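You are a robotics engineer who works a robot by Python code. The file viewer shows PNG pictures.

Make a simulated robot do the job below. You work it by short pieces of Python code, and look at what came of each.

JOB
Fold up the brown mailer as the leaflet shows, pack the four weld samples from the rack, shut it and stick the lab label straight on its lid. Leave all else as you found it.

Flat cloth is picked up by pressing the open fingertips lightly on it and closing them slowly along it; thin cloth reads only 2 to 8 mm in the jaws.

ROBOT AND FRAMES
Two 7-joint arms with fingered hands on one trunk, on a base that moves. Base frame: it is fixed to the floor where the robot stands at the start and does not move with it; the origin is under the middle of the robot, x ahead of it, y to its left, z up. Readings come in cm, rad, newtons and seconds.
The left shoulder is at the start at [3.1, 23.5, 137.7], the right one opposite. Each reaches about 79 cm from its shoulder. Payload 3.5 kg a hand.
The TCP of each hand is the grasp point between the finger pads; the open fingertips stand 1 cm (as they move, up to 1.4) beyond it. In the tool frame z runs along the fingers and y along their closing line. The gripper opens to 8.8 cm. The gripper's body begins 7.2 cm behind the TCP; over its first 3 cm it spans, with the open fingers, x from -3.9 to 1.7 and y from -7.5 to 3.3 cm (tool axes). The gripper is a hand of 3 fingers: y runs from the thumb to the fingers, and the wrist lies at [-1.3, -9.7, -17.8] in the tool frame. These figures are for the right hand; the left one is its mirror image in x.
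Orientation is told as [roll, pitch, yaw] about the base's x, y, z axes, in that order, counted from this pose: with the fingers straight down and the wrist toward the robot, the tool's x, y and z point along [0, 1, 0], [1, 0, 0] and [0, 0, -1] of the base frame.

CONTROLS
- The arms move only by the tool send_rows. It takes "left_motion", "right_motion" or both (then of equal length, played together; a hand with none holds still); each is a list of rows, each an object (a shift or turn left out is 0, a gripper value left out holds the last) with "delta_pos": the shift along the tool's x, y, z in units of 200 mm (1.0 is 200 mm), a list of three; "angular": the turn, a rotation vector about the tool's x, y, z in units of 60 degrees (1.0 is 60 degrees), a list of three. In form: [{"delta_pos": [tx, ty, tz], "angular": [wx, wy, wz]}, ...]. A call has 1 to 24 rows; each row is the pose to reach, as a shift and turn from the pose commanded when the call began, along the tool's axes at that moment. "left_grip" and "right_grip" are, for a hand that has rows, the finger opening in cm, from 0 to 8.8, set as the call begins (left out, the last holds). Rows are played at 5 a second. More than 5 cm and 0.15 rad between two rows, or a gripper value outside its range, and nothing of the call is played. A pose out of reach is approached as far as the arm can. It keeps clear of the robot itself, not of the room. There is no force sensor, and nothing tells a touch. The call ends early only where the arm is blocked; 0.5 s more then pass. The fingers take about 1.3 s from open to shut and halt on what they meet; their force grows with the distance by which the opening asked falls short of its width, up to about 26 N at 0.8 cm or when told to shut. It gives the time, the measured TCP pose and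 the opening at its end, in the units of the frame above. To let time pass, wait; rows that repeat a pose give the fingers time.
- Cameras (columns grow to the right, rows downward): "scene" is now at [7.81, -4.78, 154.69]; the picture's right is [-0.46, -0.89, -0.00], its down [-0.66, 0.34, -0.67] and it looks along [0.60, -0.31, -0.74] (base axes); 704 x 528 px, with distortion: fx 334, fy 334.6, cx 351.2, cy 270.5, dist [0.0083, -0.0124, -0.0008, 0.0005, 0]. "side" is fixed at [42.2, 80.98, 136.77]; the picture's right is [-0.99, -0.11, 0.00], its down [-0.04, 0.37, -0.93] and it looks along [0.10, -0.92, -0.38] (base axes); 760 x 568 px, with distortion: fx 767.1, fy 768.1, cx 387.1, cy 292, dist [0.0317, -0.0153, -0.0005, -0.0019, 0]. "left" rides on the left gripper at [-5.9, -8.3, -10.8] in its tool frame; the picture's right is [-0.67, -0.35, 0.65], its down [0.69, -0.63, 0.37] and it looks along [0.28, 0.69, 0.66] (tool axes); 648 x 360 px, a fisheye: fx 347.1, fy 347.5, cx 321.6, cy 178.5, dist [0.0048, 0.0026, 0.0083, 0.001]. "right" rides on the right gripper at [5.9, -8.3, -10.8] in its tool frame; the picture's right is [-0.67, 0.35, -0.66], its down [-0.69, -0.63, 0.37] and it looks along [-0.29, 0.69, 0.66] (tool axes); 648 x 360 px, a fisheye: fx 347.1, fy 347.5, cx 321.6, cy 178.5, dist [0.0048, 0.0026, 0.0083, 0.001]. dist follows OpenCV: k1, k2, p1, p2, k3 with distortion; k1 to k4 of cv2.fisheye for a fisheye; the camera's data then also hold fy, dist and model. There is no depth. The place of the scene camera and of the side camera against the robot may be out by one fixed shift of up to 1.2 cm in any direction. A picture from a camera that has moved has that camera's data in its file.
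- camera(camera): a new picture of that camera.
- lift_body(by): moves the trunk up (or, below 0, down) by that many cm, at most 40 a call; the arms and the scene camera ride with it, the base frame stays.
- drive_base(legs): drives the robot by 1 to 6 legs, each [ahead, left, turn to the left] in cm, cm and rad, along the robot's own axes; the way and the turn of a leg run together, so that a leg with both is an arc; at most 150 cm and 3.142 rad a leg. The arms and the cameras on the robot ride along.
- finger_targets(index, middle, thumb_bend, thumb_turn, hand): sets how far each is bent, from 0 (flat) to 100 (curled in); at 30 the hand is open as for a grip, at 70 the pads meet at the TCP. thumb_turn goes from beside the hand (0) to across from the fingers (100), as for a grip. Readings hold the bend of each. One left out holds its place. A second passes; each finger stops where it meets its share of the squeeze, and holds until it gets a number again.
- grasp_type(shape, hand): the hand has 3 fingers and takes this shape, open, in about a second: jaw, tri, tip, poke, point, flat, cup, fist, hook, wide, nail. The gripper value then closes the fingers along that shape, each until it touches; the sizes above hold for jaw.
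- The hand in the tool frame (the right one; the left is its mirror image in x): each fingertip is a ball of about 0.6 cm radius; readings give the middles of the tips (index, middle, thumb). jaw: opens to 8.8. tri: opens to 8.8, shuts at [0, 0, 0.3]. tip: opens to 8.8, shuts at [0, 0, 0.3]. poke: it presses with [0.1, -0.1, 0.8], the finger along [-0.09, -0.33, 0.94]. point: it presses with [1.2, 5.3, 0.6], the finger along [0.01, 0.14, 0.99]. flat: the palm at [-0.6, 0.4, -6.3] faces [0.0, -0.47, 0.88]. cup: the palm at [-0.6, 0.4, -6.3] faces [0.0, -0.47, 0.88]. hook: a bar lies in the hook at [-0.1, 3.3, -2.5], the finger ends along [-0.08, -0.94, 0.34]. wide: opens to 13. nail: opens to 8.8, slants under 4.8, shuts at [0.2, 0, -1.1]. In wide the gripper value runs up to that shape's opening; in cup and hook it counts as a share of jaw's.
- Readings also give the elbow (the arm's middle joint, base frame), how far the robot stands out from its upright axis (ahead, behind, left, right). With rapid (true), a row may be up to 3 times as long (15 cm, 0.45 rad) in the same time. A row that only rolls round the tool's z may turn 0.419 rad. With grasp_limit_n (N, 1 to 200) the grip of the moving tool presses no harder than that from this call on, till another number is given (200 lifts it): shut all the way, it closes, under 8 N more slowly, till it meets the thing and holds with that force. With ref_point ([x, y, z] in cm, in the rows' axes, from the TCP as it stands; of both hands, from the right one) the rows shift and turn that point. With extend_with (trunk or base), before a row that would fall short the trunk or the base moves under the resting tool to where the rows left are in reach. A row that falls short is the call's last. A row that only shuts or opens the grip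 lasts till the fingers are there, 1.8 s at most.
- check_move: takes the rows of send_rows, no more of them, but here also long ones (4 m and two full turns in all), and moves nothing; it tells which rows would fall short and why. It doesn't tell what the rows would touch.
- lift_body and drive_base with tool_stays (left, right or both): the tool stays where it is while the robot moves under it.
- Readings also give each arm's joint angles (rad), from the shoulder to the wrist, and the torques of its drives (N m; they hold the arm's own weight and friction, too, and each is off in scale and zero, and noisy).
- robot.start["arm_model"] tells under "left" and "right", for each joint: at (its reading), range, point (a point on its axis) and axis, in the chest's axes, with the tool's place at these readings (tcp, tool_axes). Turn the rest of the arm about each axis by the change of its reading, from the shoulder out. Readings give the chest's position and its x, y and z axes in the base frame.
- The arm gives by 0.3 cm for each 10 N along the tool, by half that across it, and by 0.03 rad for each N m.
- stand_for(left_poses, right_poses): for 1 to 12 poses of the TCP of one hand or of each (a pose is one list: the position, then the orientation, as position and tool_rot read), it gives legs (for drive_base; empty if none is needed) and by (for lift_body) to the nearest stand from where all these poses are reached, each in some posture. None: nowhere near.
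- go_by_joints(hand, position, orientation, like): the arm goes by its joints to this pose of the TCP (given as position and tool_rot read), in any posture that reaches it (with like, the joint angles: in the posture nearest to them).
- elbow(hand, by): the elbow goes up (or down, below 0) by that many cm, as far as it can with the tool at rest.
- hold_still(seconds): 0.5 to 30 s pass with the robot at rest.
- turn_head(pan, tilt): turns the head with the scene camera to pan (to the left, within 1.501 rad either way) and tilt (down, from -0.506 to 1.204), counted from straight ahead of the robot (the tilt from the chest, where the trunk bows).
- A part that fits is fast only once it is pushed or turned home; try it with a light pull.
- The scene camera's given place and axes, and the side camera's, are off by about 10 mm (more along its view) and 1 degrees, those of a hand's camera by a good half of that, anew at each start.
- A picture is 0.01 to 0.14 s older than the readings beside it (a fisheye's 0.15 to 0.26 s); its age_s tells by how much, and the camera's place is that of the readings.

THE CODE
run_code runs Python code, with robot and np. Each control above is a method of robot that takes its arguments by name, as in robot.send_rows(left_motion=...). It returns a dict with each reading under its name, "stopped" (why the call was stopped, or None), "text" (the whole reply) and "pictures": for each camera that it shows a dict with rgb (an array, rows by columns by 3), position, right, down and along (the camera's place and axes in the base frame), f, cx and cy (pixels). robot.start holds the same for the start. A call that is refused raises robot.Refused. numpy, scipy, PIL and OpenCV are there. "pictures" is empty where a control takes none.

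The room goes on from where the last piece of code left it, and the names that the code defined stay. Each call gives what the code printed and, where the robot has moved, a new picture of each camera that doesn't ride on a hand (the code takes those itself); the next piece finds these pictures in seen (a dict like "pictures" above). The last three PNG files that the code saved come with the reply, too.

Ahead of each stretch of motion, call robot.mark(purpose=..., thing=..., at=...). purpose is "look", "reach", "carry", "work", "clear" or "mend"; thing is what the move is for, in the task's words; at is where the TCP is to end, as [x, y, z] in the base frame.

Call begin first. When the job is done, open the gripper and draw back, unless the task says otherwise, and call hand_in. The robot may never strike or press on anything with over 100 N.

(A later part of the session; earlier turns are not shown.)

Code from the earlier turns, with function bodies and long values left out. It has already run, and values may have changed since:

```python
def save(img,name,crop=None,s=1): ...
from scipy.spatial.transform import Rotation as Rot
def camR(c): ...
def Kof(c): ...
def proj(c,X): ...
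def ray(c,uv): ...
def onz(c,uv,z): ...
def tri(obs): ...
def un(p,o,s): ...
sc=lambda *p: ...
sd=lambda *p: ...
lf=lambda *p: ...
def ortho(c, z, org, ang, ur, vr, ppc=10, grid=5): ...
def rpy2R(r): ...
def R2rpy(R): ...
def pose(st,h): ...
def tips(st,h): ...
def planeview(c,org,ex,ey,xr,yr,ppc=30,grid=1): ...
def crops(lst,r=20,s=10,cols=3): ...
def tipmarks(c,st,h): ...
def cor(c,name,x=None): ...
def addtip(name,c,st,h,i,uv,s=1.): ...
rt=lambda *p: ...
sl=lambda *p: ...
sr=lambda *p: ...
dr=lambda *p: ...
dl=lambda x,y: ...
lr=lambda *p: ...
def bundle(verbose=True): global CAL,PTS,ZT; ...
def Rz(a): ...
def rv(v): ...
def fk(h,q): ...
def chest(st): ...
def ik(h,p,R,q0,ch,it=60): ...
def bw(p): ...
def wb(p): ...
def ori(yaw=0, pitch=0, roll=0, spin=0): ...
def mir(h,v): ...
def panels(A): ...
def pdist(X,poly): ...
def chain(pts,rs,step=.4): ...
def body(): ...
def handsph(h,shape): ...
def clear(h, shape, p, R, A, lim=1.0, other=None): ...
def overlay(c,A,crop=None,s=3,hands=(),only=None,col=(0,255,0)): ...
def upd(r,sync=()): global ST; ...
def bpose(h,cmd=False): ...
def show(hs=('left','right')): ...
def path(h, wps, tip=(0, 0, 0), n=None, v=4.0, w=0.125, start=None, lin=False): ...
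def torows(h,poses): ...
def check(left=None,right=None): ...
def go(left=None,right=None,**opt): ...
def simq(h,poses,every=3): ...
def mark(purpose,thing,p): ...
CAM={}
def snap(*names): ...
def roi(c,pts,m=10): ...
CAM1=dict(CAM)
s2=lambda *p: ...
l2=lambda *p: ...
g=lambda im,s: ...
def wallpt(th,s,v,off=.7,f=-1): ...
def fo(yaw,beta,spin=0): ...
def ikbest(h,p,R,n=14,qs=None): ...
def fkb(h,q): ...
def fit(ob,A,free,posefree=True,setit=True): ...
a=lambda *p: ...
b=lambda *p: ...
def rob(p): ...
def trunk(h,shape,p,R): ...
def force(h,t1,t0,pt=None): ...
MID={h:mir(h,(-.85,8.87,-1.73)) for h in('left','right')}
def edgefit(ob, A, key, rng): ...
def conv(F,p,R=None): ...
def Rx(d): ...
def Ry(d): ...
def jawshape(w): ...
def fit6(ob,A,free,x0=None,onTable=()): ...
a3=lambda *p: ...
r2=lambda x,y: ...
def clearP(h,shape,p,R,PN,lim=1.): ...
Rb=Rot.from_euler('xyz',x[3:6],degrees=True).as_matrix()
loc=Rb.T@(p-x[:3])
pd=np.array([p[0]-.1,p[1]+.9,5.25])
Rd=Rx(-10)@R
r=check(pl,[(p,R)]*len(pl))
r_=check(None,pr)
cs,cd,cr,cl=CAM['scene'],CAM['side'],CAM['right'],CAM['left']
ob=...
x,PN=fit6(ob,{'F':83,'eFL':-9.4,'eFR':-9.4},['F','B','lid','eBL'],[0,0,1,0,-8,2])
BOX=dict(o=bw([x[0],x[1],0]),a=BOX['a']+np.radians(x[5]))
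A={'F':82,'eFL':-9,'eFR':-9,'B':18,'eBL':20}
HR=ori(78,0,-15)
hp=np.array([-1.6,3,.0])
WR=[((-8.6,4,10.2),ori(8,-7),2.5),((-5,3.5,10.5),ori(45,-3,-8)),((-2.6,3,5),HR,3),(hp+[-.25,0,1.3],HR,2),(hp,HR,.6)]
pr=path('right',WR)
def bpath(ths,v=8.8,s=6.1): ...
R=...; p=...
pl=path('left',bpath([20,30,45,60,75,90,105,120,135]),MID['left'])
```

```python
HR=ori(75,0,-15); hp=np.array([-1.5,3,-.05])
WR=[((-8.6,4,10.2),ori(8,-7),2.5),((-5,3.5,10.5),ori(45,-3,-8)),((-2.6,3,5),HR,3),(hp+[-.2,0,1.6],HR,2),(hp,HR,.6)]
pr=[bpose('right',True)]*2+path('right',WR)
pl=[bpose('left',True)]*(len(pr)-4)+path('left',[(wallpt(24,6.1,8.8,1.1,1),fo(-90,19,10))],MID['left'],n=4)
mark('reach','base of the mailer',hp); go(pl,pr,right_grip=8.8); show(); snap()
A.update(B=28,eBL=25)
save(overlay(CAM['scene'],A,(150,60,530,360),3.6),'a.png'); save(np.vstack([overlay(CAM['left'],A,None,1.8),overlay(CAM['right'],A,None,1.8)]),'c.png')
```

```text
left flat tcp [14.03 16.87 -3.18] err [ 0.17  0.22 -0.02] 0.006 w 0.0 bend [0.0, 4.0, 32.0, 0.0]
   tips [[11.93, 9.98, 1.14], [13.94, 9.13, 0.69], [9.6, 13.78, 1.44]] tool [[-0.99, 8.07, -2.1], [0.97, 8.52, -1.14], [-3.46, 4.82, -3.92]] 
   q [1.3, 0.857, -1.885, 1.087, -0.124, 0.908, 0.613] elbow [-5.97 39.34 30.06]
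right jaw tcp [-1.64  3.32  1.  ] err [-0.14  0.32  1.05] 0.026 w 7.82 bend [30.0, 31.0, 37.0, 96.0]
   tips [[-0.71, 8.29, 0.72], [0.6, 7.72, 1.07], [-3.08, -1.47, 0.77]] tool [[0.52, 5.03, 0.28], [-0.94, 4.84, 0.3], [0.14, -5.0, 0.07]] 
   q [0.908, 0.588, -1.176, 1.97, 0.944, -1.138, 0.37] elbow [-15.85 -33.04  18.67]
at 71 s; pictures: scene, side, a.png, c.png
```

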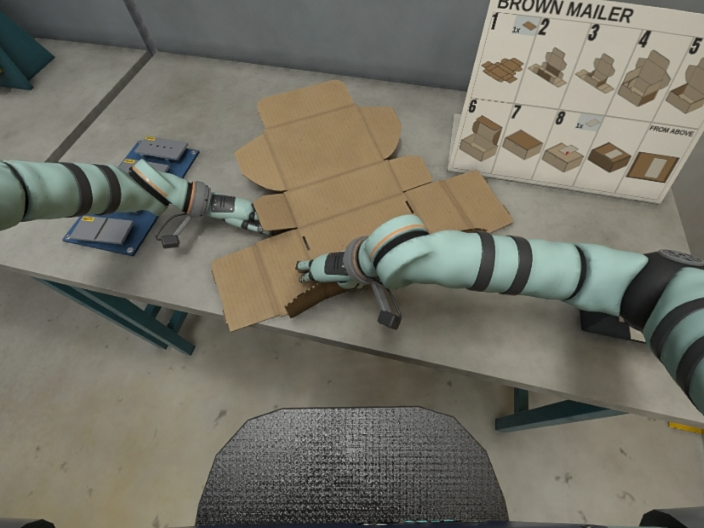

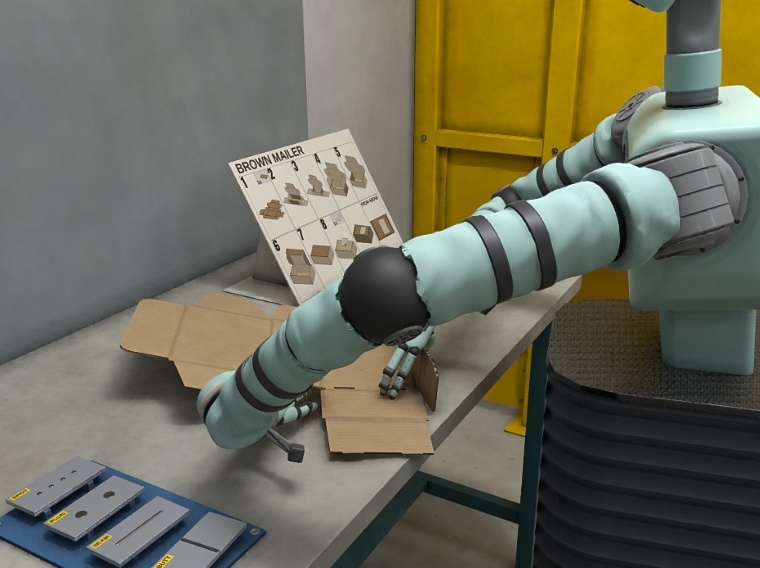

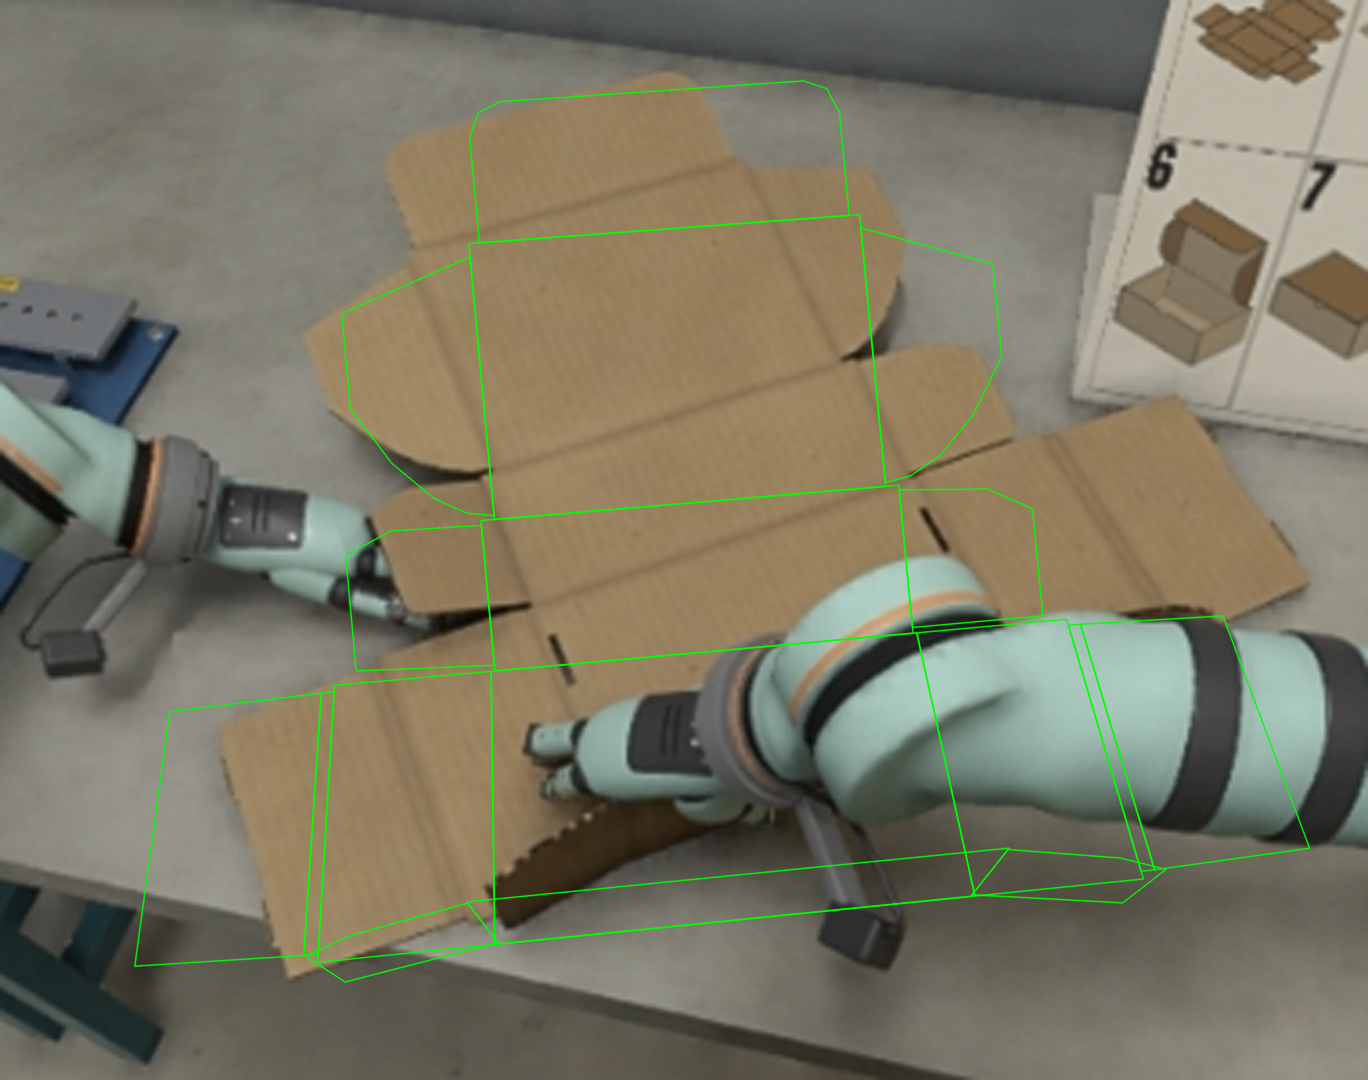

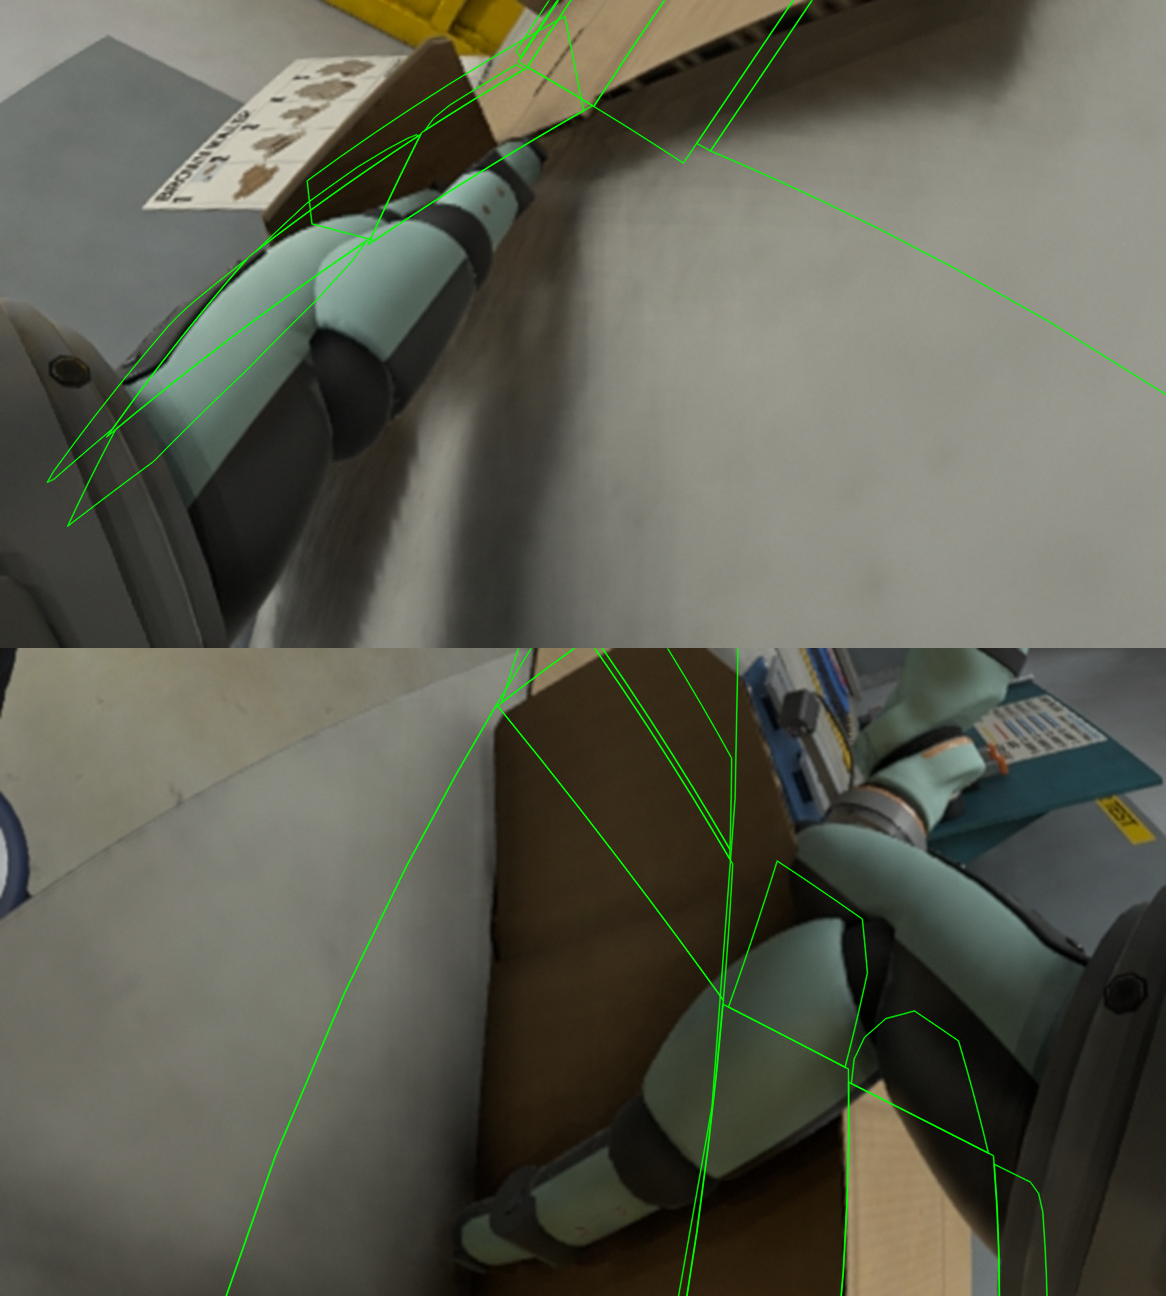

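```python
snap(); cs,cd,cr,cl=CAM['scene'],CAM['side'],CAM['right'],CAM['left']
a4=lambda *p:un(p,(150,60),3.6)
ob=[(cs,'iL',2,a4(221,721)),(cs,'iL',3,a4(288,977)),(cs,'iR',2,a4(1175,394)),(cs,'iR',3,a4(1308,583)),(cs,'base',2,a4(531,605)),(cs,'base',3,a4(912,476)),(cs,'lid',1,a4(492,470)),(cs,'lid',0,a4(843,358)),
(cs,'dL',5,a4(304,336)),(cs,'dR',5,a4(869,168)),(cs,'eBL',1,a4(411,612)),(cs,'eBL',2,a4(368,518)),(cs,'eFL',2,a4(487,888)),(cs,'eFL',1,a4(506,926)),(cs,'tuck',1,a4(414,246)),(cs,'tuck',0,a4(737,158)),
(cd,'iL',3,(433.5,453.5)),(cd,'iL',2,(331,451.5)),(cr,'eFL',1,r2(496,722)),(cr,'base',1,r2(494,960)),(cd,'eFL',2,(437.5,374))]
x,PN=fit6(ob,{'F':83,'eFL':-9.4,'eFR':-9.4},['F','B','lid','eBL'],[4,-1,1,0,-3,15])
for k in('base','B','eBL','iR'): print(k,PN[k].round(1).tolist())
print('leaflet foot',wb(onz(cs,[(447.5,170.5),(659,204)],80.1)),wb(onz(CAM1['scene'],[(442.5,170),(657,203.5)],80.1)))
save(cs['rgb'],'a.png',(400,130,560,260),8); save(cd['rgb'],'b.png',(250,280,470,480),6)
```

```text
pos [ 6.35 -4.04  0.82] rpy [-0.62 -6.28 17.09] {'F': 94.3, 'B': 9.8, 'lid': -2.1, 'eBL': 30.2} res [1.8 1.9 0.4 0.9 0.8 0.9 0.7 0.1 0.7 0.5 1.3 1.5 0.9 2.5 1.  0.5 0.5 1.2 1.6 2.8 4. ]
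base [[2.5, -16.9, 0.0], [-4.0, 4.5, -0.2], [10.2, 8.9, 1.4], [16.8, -12.6, 1.7]]
B [[16.7, -12.4, 1.7], [10.3, 8.7, 1.4], [17.5, 10.9, 3.6], [23.9, -10.1, 3.8]]
eBL [[10.5, 8.8, 1.5], [7.8, 14.3, 4.8], [13.1, 15.9, 6.4], [15.1, 14.5, 5.7], [17.2, 10.8, 3.5]]
iR [[5.4, -25.1, 0.2], [18.9, -21.0, 1.7], [20.9, -28.4, 1.8], [8.0, -32.3, 0.3]]
leaflet foot [[ 23.15 -23.48  -0.22]
 [  9.53 -63.45  -0.22]] [[ 23.38 -22.73  -0.22]
 [  9.59 -63.28  -0.22]]
at 73 s; pictures: a.png, b.png
```

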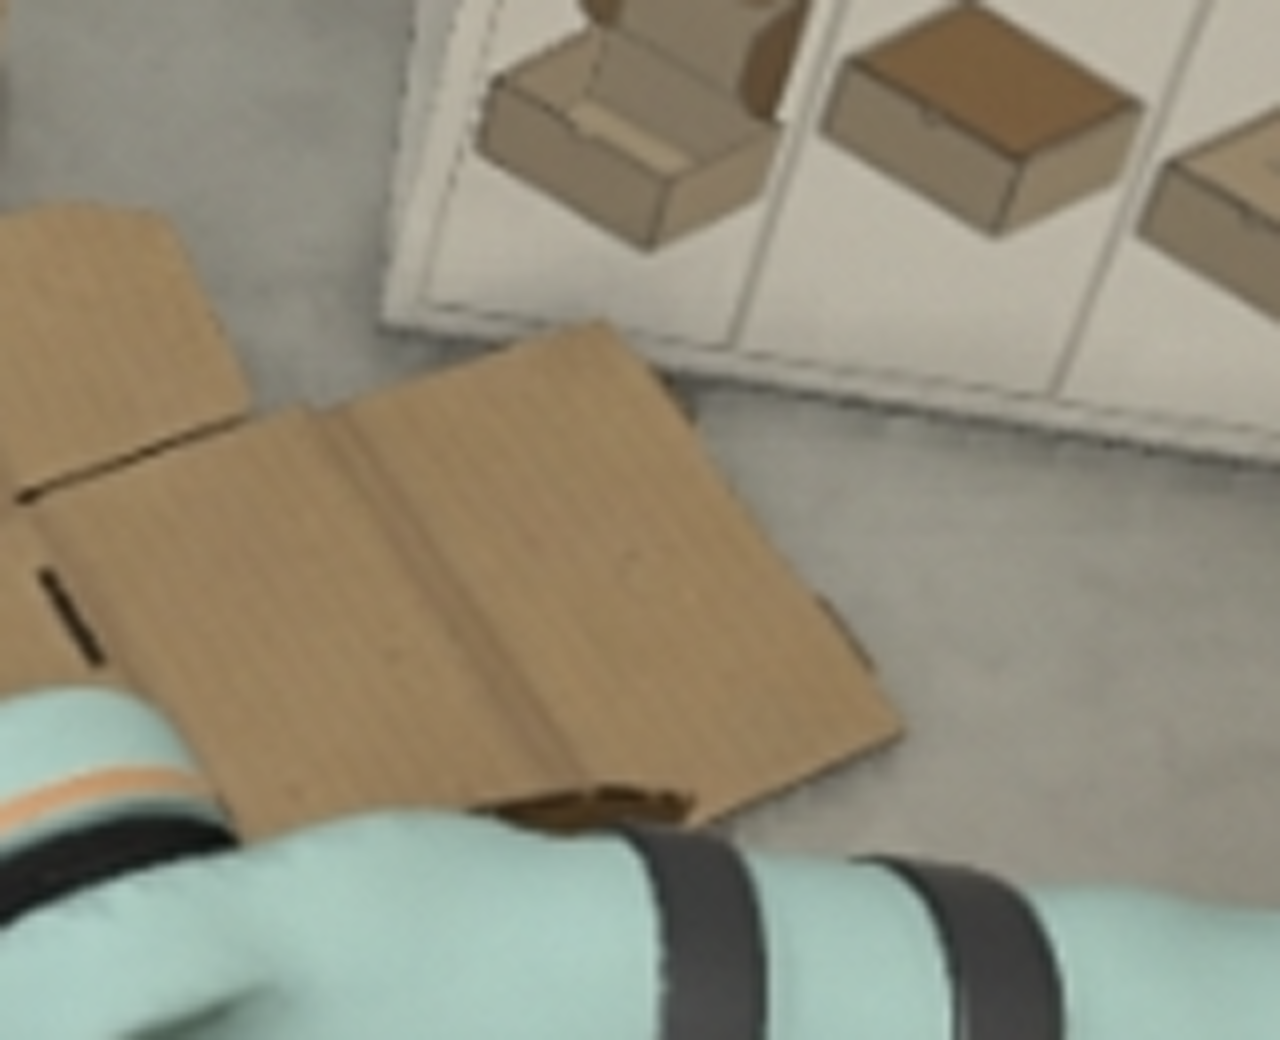

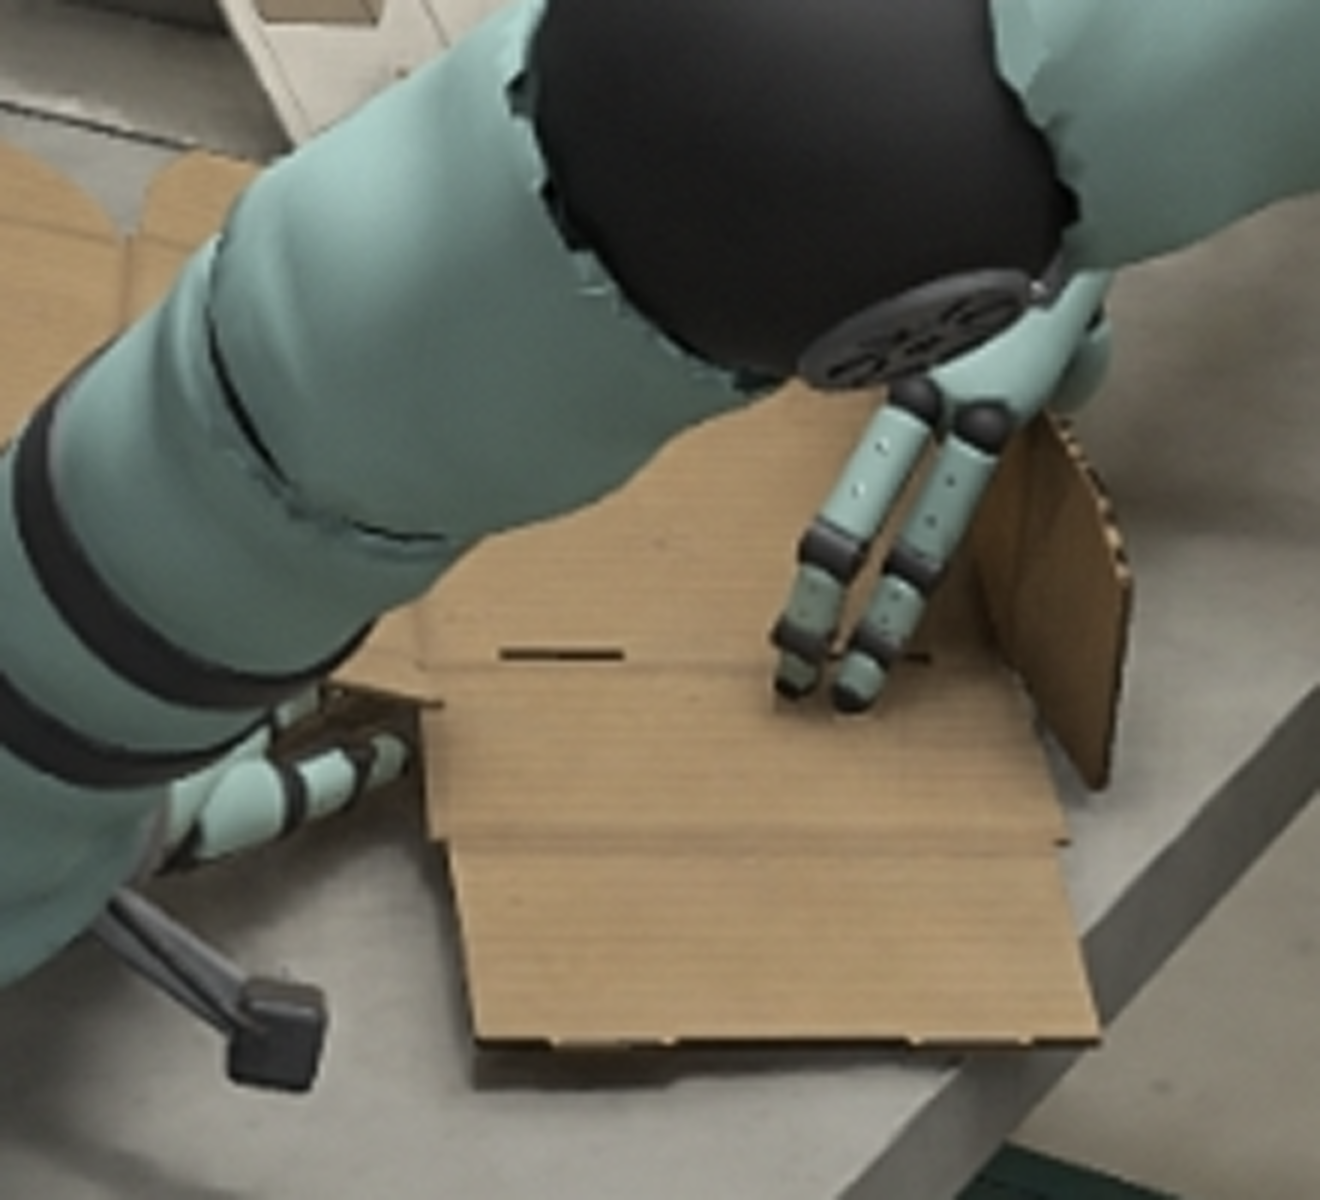

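```python
BOX=dict(o=bw([x[0],x[1],0]),a=BOX['a']+np.radians(x[5])); print(BOX); show()
pl=path('left',[((13.6,8.0,1.1),fo(-92,19,8),1.)],MID['left'])
p,R=bpose('right',True)
pr=path('right',[(p+[-.3,0,5],None,2),(p+[0,0,13.5],None,3),((-3,2.5,15.5),ori(72,0,-15),3)])
print(len(pl),len(pr)); r=check(pl); r_=check(None,pr)
if 'short' not in r['text']+r_['text']:
    mark('mend','back wall of the mailer',pl[-1][0]); go(pl)
    mark('mend','base of the mailer',pr[-1][0]); go(None,pr); show(); snap()
    save(CAM['scene']['rgb'],'a.png',(150,60,530,360),3.6); save(np.vstack([overlay(CAM['left'],None,None,1.8),overlay(CAM['right'],None,None,1.8)]),'c.png')
```

```text
{'o': array([ 57.65, -30.76,  80.32]), 'a': np.float64(0.23132100100133948)}
left flat tcp [13.49 17.72 -3.18] err [ 0.22  0.16 -0.02] 0.006 w 0.0 bend [0.0, 4.0, 32.0, 0.0]
   tips [[9.45, 11.76, 1.14], [11.13, 10.36, 0.69], [8.34, 16.08, 1.44]] tool [[-0.99, 8.07, -2.1], [0.97, 8.52, -1.14], [-3.46, 4.82, -3.92]] 
   q [1.3, 0.857, -1.885, 1.087, -0.124, 0.908, 0.613] elbow [ 0.98 45.08 30.06]
right jaw tcp [-5.47  9.38  1.  ] err [-0.04  0.35  1.05] 0.026 w 7.82 bend [30.0, 31.0, 37.0, 96.0]
   tips [[-3.13, 13.86, 0.72], [-2.04, 12.93, 1.07], [-8.25, 5.23, 0.77]] tool [[0.52, 5.03, 0.28], [-0.94, 4.84, 0.3], [0.14, -5.0, 0.07]] 
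   q [0.908, 0.588, -1.176, 1.97, 0.944, -1.138, 0.37] elbow [-29.74 -21.2   18.67]
4 8
check n=4: every row is in reach
left fingertips at the last pose, as now bent (base frame): [[67.2, -19.3, 81.5], [69.2, -19.8, 81.6], [64.2, -15.9, 81.8]]
check n=8: every row is in reach
right fingertips at the last pose, as now bent (base frame): [[54.2, -23.9, 95.5], [55.5, -23.7, 95.8], [53.9, -33.7, 95.8]]
left flat tcp [14.11 15.86 -3.43] err [0.13 0.01 0.02] 0.005 w 8.05 bend [0.0, 1.0, 32.0, 0.0]
   tips [[11.91, 9.08, 0.98], [13.82, 8.04, 0.68], [9.73, 12.9, 1.32]] tool [[-1.03, 8.04, -2.14], [0.91, 8.69, -1.34], [-3.46, 4.82, -3.92]] 
   q [1.267, 0.906, -1.806, 1.262, 0.073, 0.531, 0.777] elbow [ 0.87 47.27 30.33]
right jaw tcp [-3.    2.53 15.41] err [-0.    0.03 -0.09] 0.005 w 8.66 bend [32.0, 30.0, 33.0, 97.0]
   tips [[-2.06, 6.96, 15.04], [-0.53, 6.94, 15.33], [-4.49, -2.22, 15.33]] tool [[0.53, 4.51, 0.24], [-0.96, 4.95, 0.34], [-0.01, -4.98, 0.09]] 
   q [1.18, 0.845, -0.967, 2.007, 1.688, -1.227, -0.068] elbow [-28.91 -27.    29.19]
at 79 s; pictures: scene, side, a.png, c.png
```

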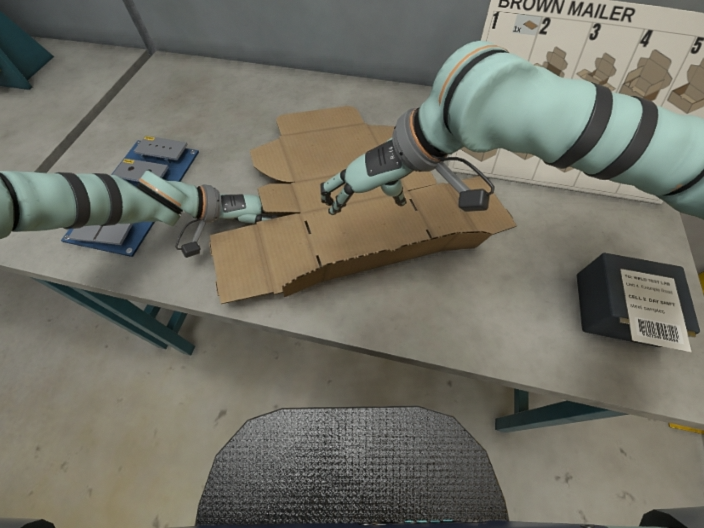

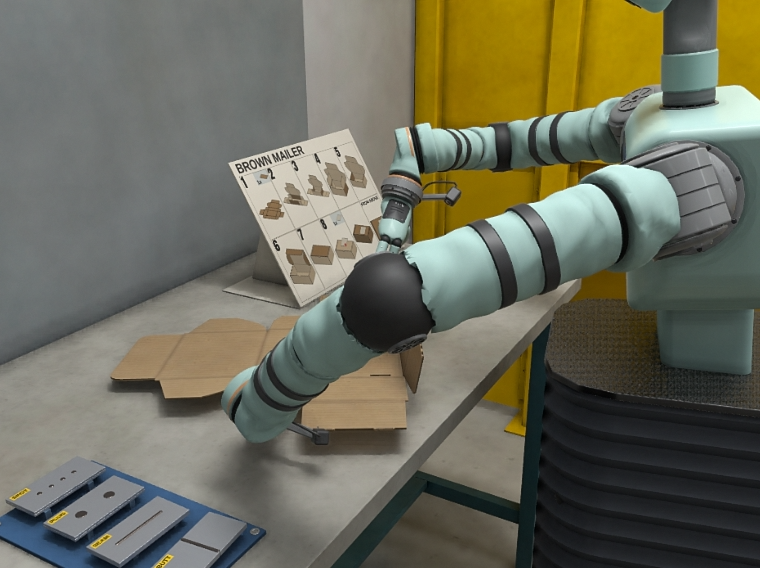

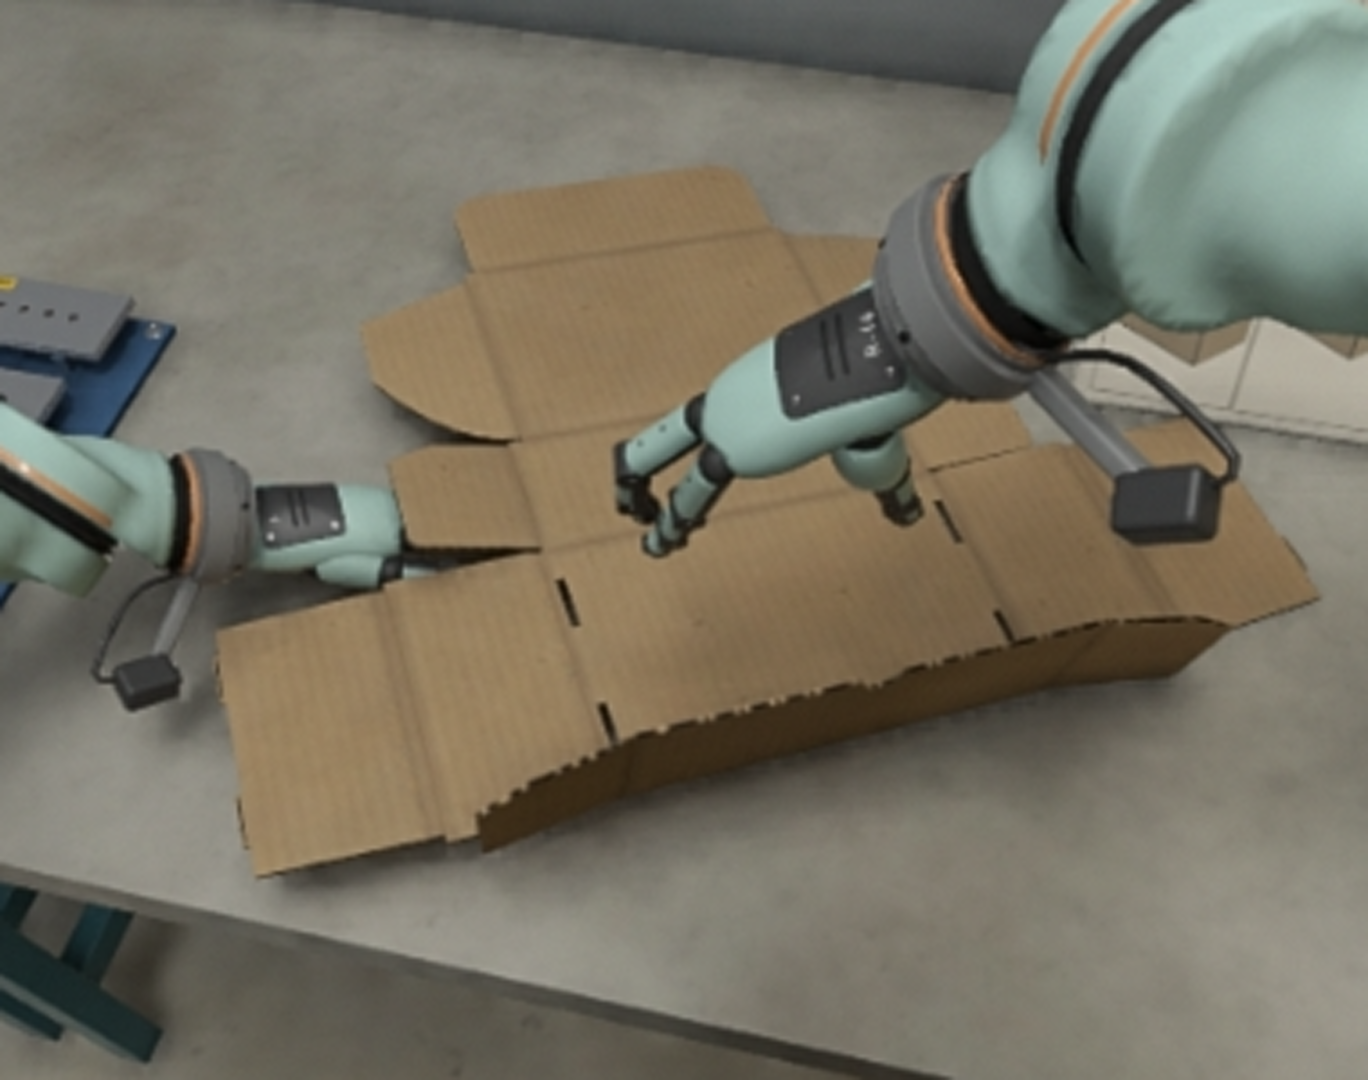

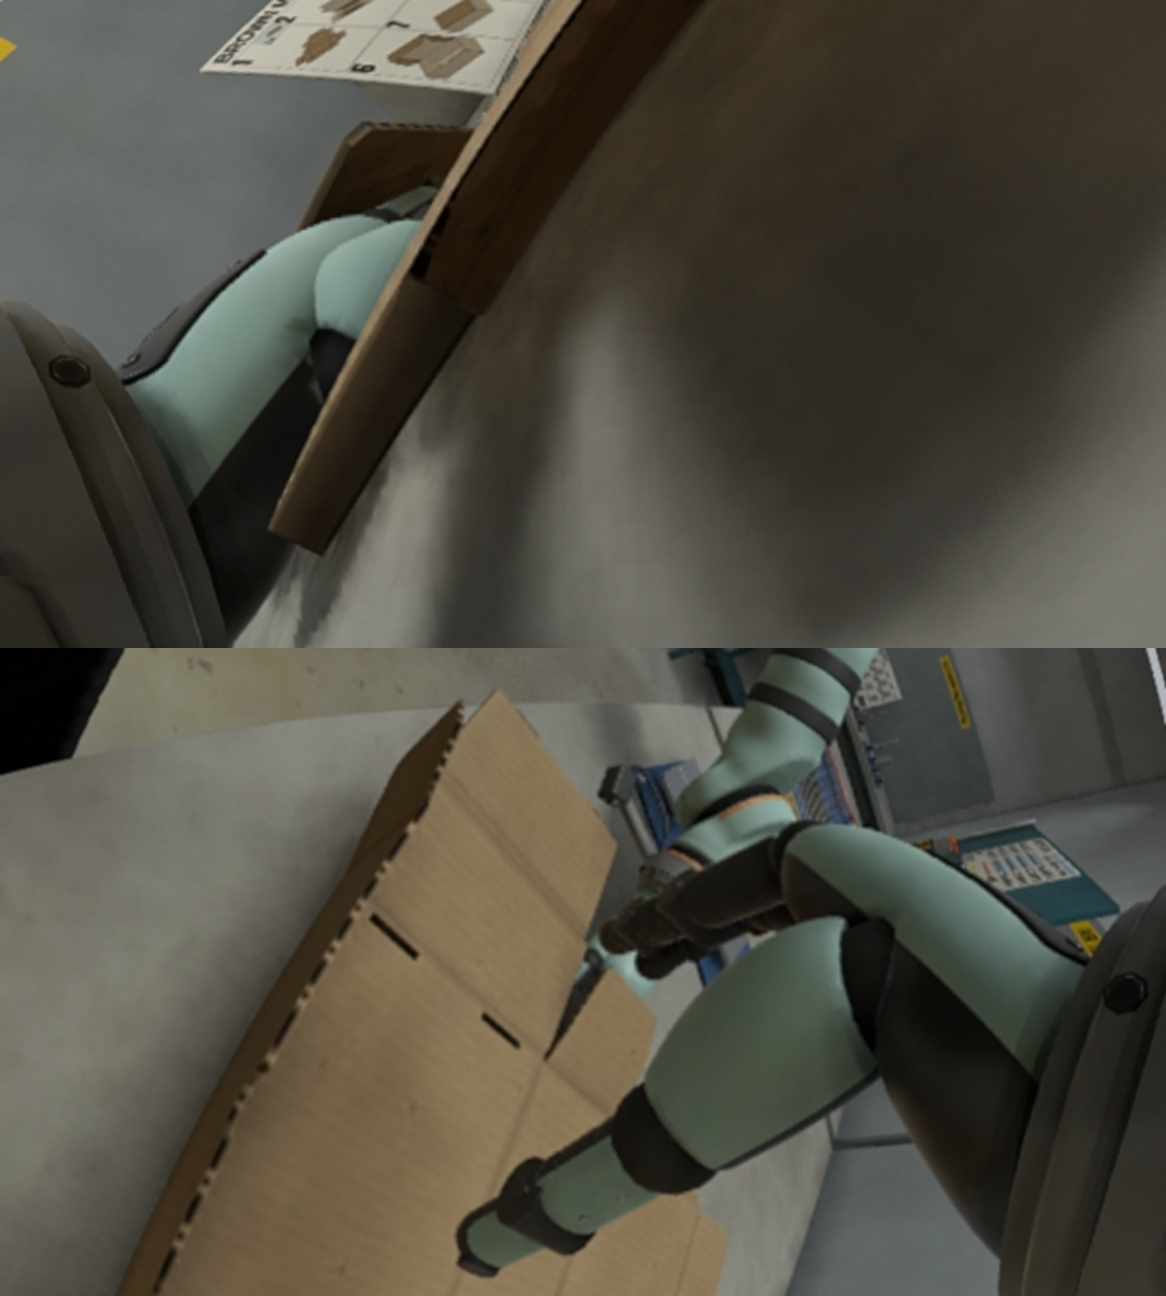

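```python
snap(); cs,cd,cr,cl=CAM['scene'],CAM['side'],CAM['right'],CAM['left']
ob=[(cs,'iL',2,a4(217,633)),(cs,'iL',3,a4(257,877)),(cs,'iR',3,a4(1320,598)),(cs,'base',2,a4(542,552)),(cs,'base',3,a4(927,470)),(cs,'lid',1,a4(515,439)),
(cs,'dL',5,a4(359,327)),(cs,'eBL',1,a4(409,547)),(cs,'eBL',2,a4(389,464)),(cs,'eFL',2,a4(478,816)),(cs,'eFL',1,a4(483,852)),(cs,'tuck',1,a4(472,274)),(cs,'tuck',0,a4(773,227)),(cs,'eFR',1,a4(1174,676)),(cs,'eFR',2,a4(1234,626)),
(cd,'iL',3,(407,428.5)),(cd,'iL',2,(302,427)),(cd,'dL',5,(164,398)),(cr,'iL',3,r2(498,689)),(cr,'iL',2,r2(617,846)),(cr,'base',2,r2(546,1058)),(cr,'eFL',2,r2(462,702))]
x,PN=fit6(ob,{'F':83,'eFL':-9.4,'eFR':-9.4},['F','B','lid','eBL'],[0,0,2,3,0,0])
for k in('base','B','eBL','iL','oL','iR'): print(k,PN[k].round(1).tolist())
print(clearP('left','flat',*bpose('left'),PN,1.))
```

```text
pos [ 1.43 -0.93  1.63] rpy [ 4.49 -0.74 -4.41] {'F': 80.5, 'B': 1.1, 'lid': -3.3, 'eBL': 18.6} res [0.4 1.  3.1 0.7 1.1 1.5 0.4 0.3 0.9 1.3 1.9 0.1 0.4 0.6 0.7 1.4 1.6 1.  0.6 1.7 3.4 0.8]
base [[-6.9, -11.5, 0.6], [-5.2, 10.8, 2.3], [9.8, 9.6, 2.5], [8.1, -12.6, 0.8]]
B [[8.1, -12.4, 0.8], [9.7, 9.4, 2.5], [17.6, 8.8, 2.7], [15.9, -13.1, 1.0]]
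eBL [[10.0, 9.4, 2.5], [10.5, 15.8, 5.2], [16.1, 15.4, 5.4], [17.2, 13.2, 4.6], [17.3, 8.8, 2.7]]
iL [[-4.1, 19.4, 3.0], [10.0, 18.3, 3.2], [10.3, 25.9, 3.8], [-3.3, 27.0, 3.6]]
oL [[-5.2, 10.8, 2.3], [9.8, 9.6, 2.5], [10.4, 17.6, 3.1], [-4.6, 18.8, 2.9]]
iR [[-7.2, -20.2, -0.1], [7.0, -21.3, 0.1], [6.1, -28.8, -0.5], [-7.4, -27.8, -0.7]]
['palm-eBL 0.4', 'palm-oL 1.0', 'cam-iL 0.4', 'index-B 0.8', 'index-eBL 0.8', 'index-oL 1.0', 'middle-B 0.3', 'middle-eBL 0.3', 'thumb-oL 0.2', 'thumb-rL 0.5', 'thumb-iL 0.5']
at 79 s; pictures: none, as the robot has not moved
```

```python
BOX=dict(o=bw([x[0],x[1],0]),a=BOX['a']+np.radians(x[5])); print(BOX); show()
HR=ori(77,0,-14); hp=np.array([-1.2,2.0,-.05])
pr=path('right',[(hp+[-.9,0,9.5],HR,3),(hp+[-.3,0,3.4],HR,2.5),(hp+[-.1,0,1.45],HR,.7)])
PNl={k:(v-[x[0],x[1],0])@Rz(np.radians(x[5])) for k,v in PN.items()}
for p,R in pr:
    c=clearP('right','jaw',p,R,PNl,.9)
    if c: print(p,c)
pl=path('left',[((14.2,8.6,1.05),fo(-92,19,10),.7)],MID['left'])
r=check(None,pr); r_=check(pl)
if 'short' not in r['text']+r_['text']:
    mark('mend','base of the mailer',pr[-1][0]); go(None,pr)
    mark('mend','back wall of the mailer',pl[-1][0]); go(pl); show(); snap()
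    A={'F':82,'eFL':-9,'eFR':-9,'B':10,'eBL':25}
    save(overlay(CAM['scene'],A,(150,60,530,360),3.6),'a.png'); save(np.vstack([overlay(CAM['left'],None,None,1.8),overlay(CAM['right'],A,None,1.8)]),'c.png')
```

```text
{'o': array([ 59.26, -31.34,  80.32]), 'a': np.float64(0.15435880986479739)}
left flat tcp [11.35 17.72 -3.43] err [0.13 0.02 0.02] 0.005 w 8.05 bend [0.0, 1.0, 32.0, 0.0]
   tips [[9.68, 10.79, 0.98], [11.67, 9.9, 0.68], [7.21, 14.42, 1.32]] tool [[-1.03, 8.04, -2.14], [0.91, 8.69, -1.34], [-3.46, 4.82, -3.92]] 
   q [1.267, 0.906, -1.806, 1.262, 0.073, 0.531, 0.777] elbow [-4.26 48.02 30.33]
right jaw tcp [-4.68  3.11 15.41] err [-0.01  0.03 -0.09] 0.005 w 8.66 bend [32.0, 30.0, 33.0, 97.0]
   tips [[-4.08, 7.6, 15.04], [-2.56, 7.69, 15.33], [-5.8, -1.74, 15.33]] tool [[0.53, 4.51, 0.24], [-0.96, 4.95, 0.34], [-0.01, -4.98, 0.09]] 
   q [1.18, 0.845, -0.967, 2.007, 1.688, -1.227, -0.068] elbow [-28.25 -28.32  29.19]
[-1.5   2.    3.35] ['index-base 0.3', 'middle-base 0.5']
[-1.4   2.    2.39] ['index-base -0.7', 'middle-base -0.5', 'thumb-base 0.3']
[-1.33  2.    1.68] ['index-base -0.6', 'middle-base -0.6', 'thumb-base -0.4']
[-1.3  2.   1.4] ['index-base -0.6', 'middle-base -0.6', 'thumb-base -0.7']
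check n=8: every row is in reach
right fingertips at the last pose, as now bent (base frame): [[57.7, -24.9, 81.3], [59.1, -24.6, 81.7], [57.4, -34.5, 81.7]]
check n=5: every row is in reach
left fingertips at the last pose, as now bent (base frame): [[70.2, -19.8, 81.2], [72.2, -20.5, 81.0], [67.5, -16.3, 81.6]]
left flat tcp [14.99 16.57 -3.4 ] err [0.17 0.13 0.09] 0.003 w 0.0 bend [0.0, 0.0, 32.0, 0.0]
   tips [[12.6, 9.85, 0.86], [14.47, 8.76, 0.72], [10.45, 13.7, 1.31]] tool [[-1.01, 7.98, -2.07], [0.91, 8.69, -1.34], [-3.4, 4.81, -4.03]] 
   q [1.293, 0.757, -1.843, 0.949, -0.031, 0.784, 0.735] elbow [-3.63 43.84 28.72]
right jaw tcp [-1.14  1.91  1.6 ] err [ 0.16 -0.09  0.2 ] 0.009 w 8.51 bend [31.0, 31.0, 30.0, 97.0]
   tips [[-0.46, 6.92, 1.33], [0.91, 6.46, 1.48], [-2.23, -2.95, 1.48]] tool [[0.54, 5.03, 0.18], [-0.9, 4.89, 0.39], [-0.01, -4.98, 0.09]] 
   q [0.951, 0.661, -1.014, 1.663, 1.534, -1.047, -0.459] elbow [-29.45 -24.73  20.96]
at 83 s; pictures: scene, side, a.png, c.png
```

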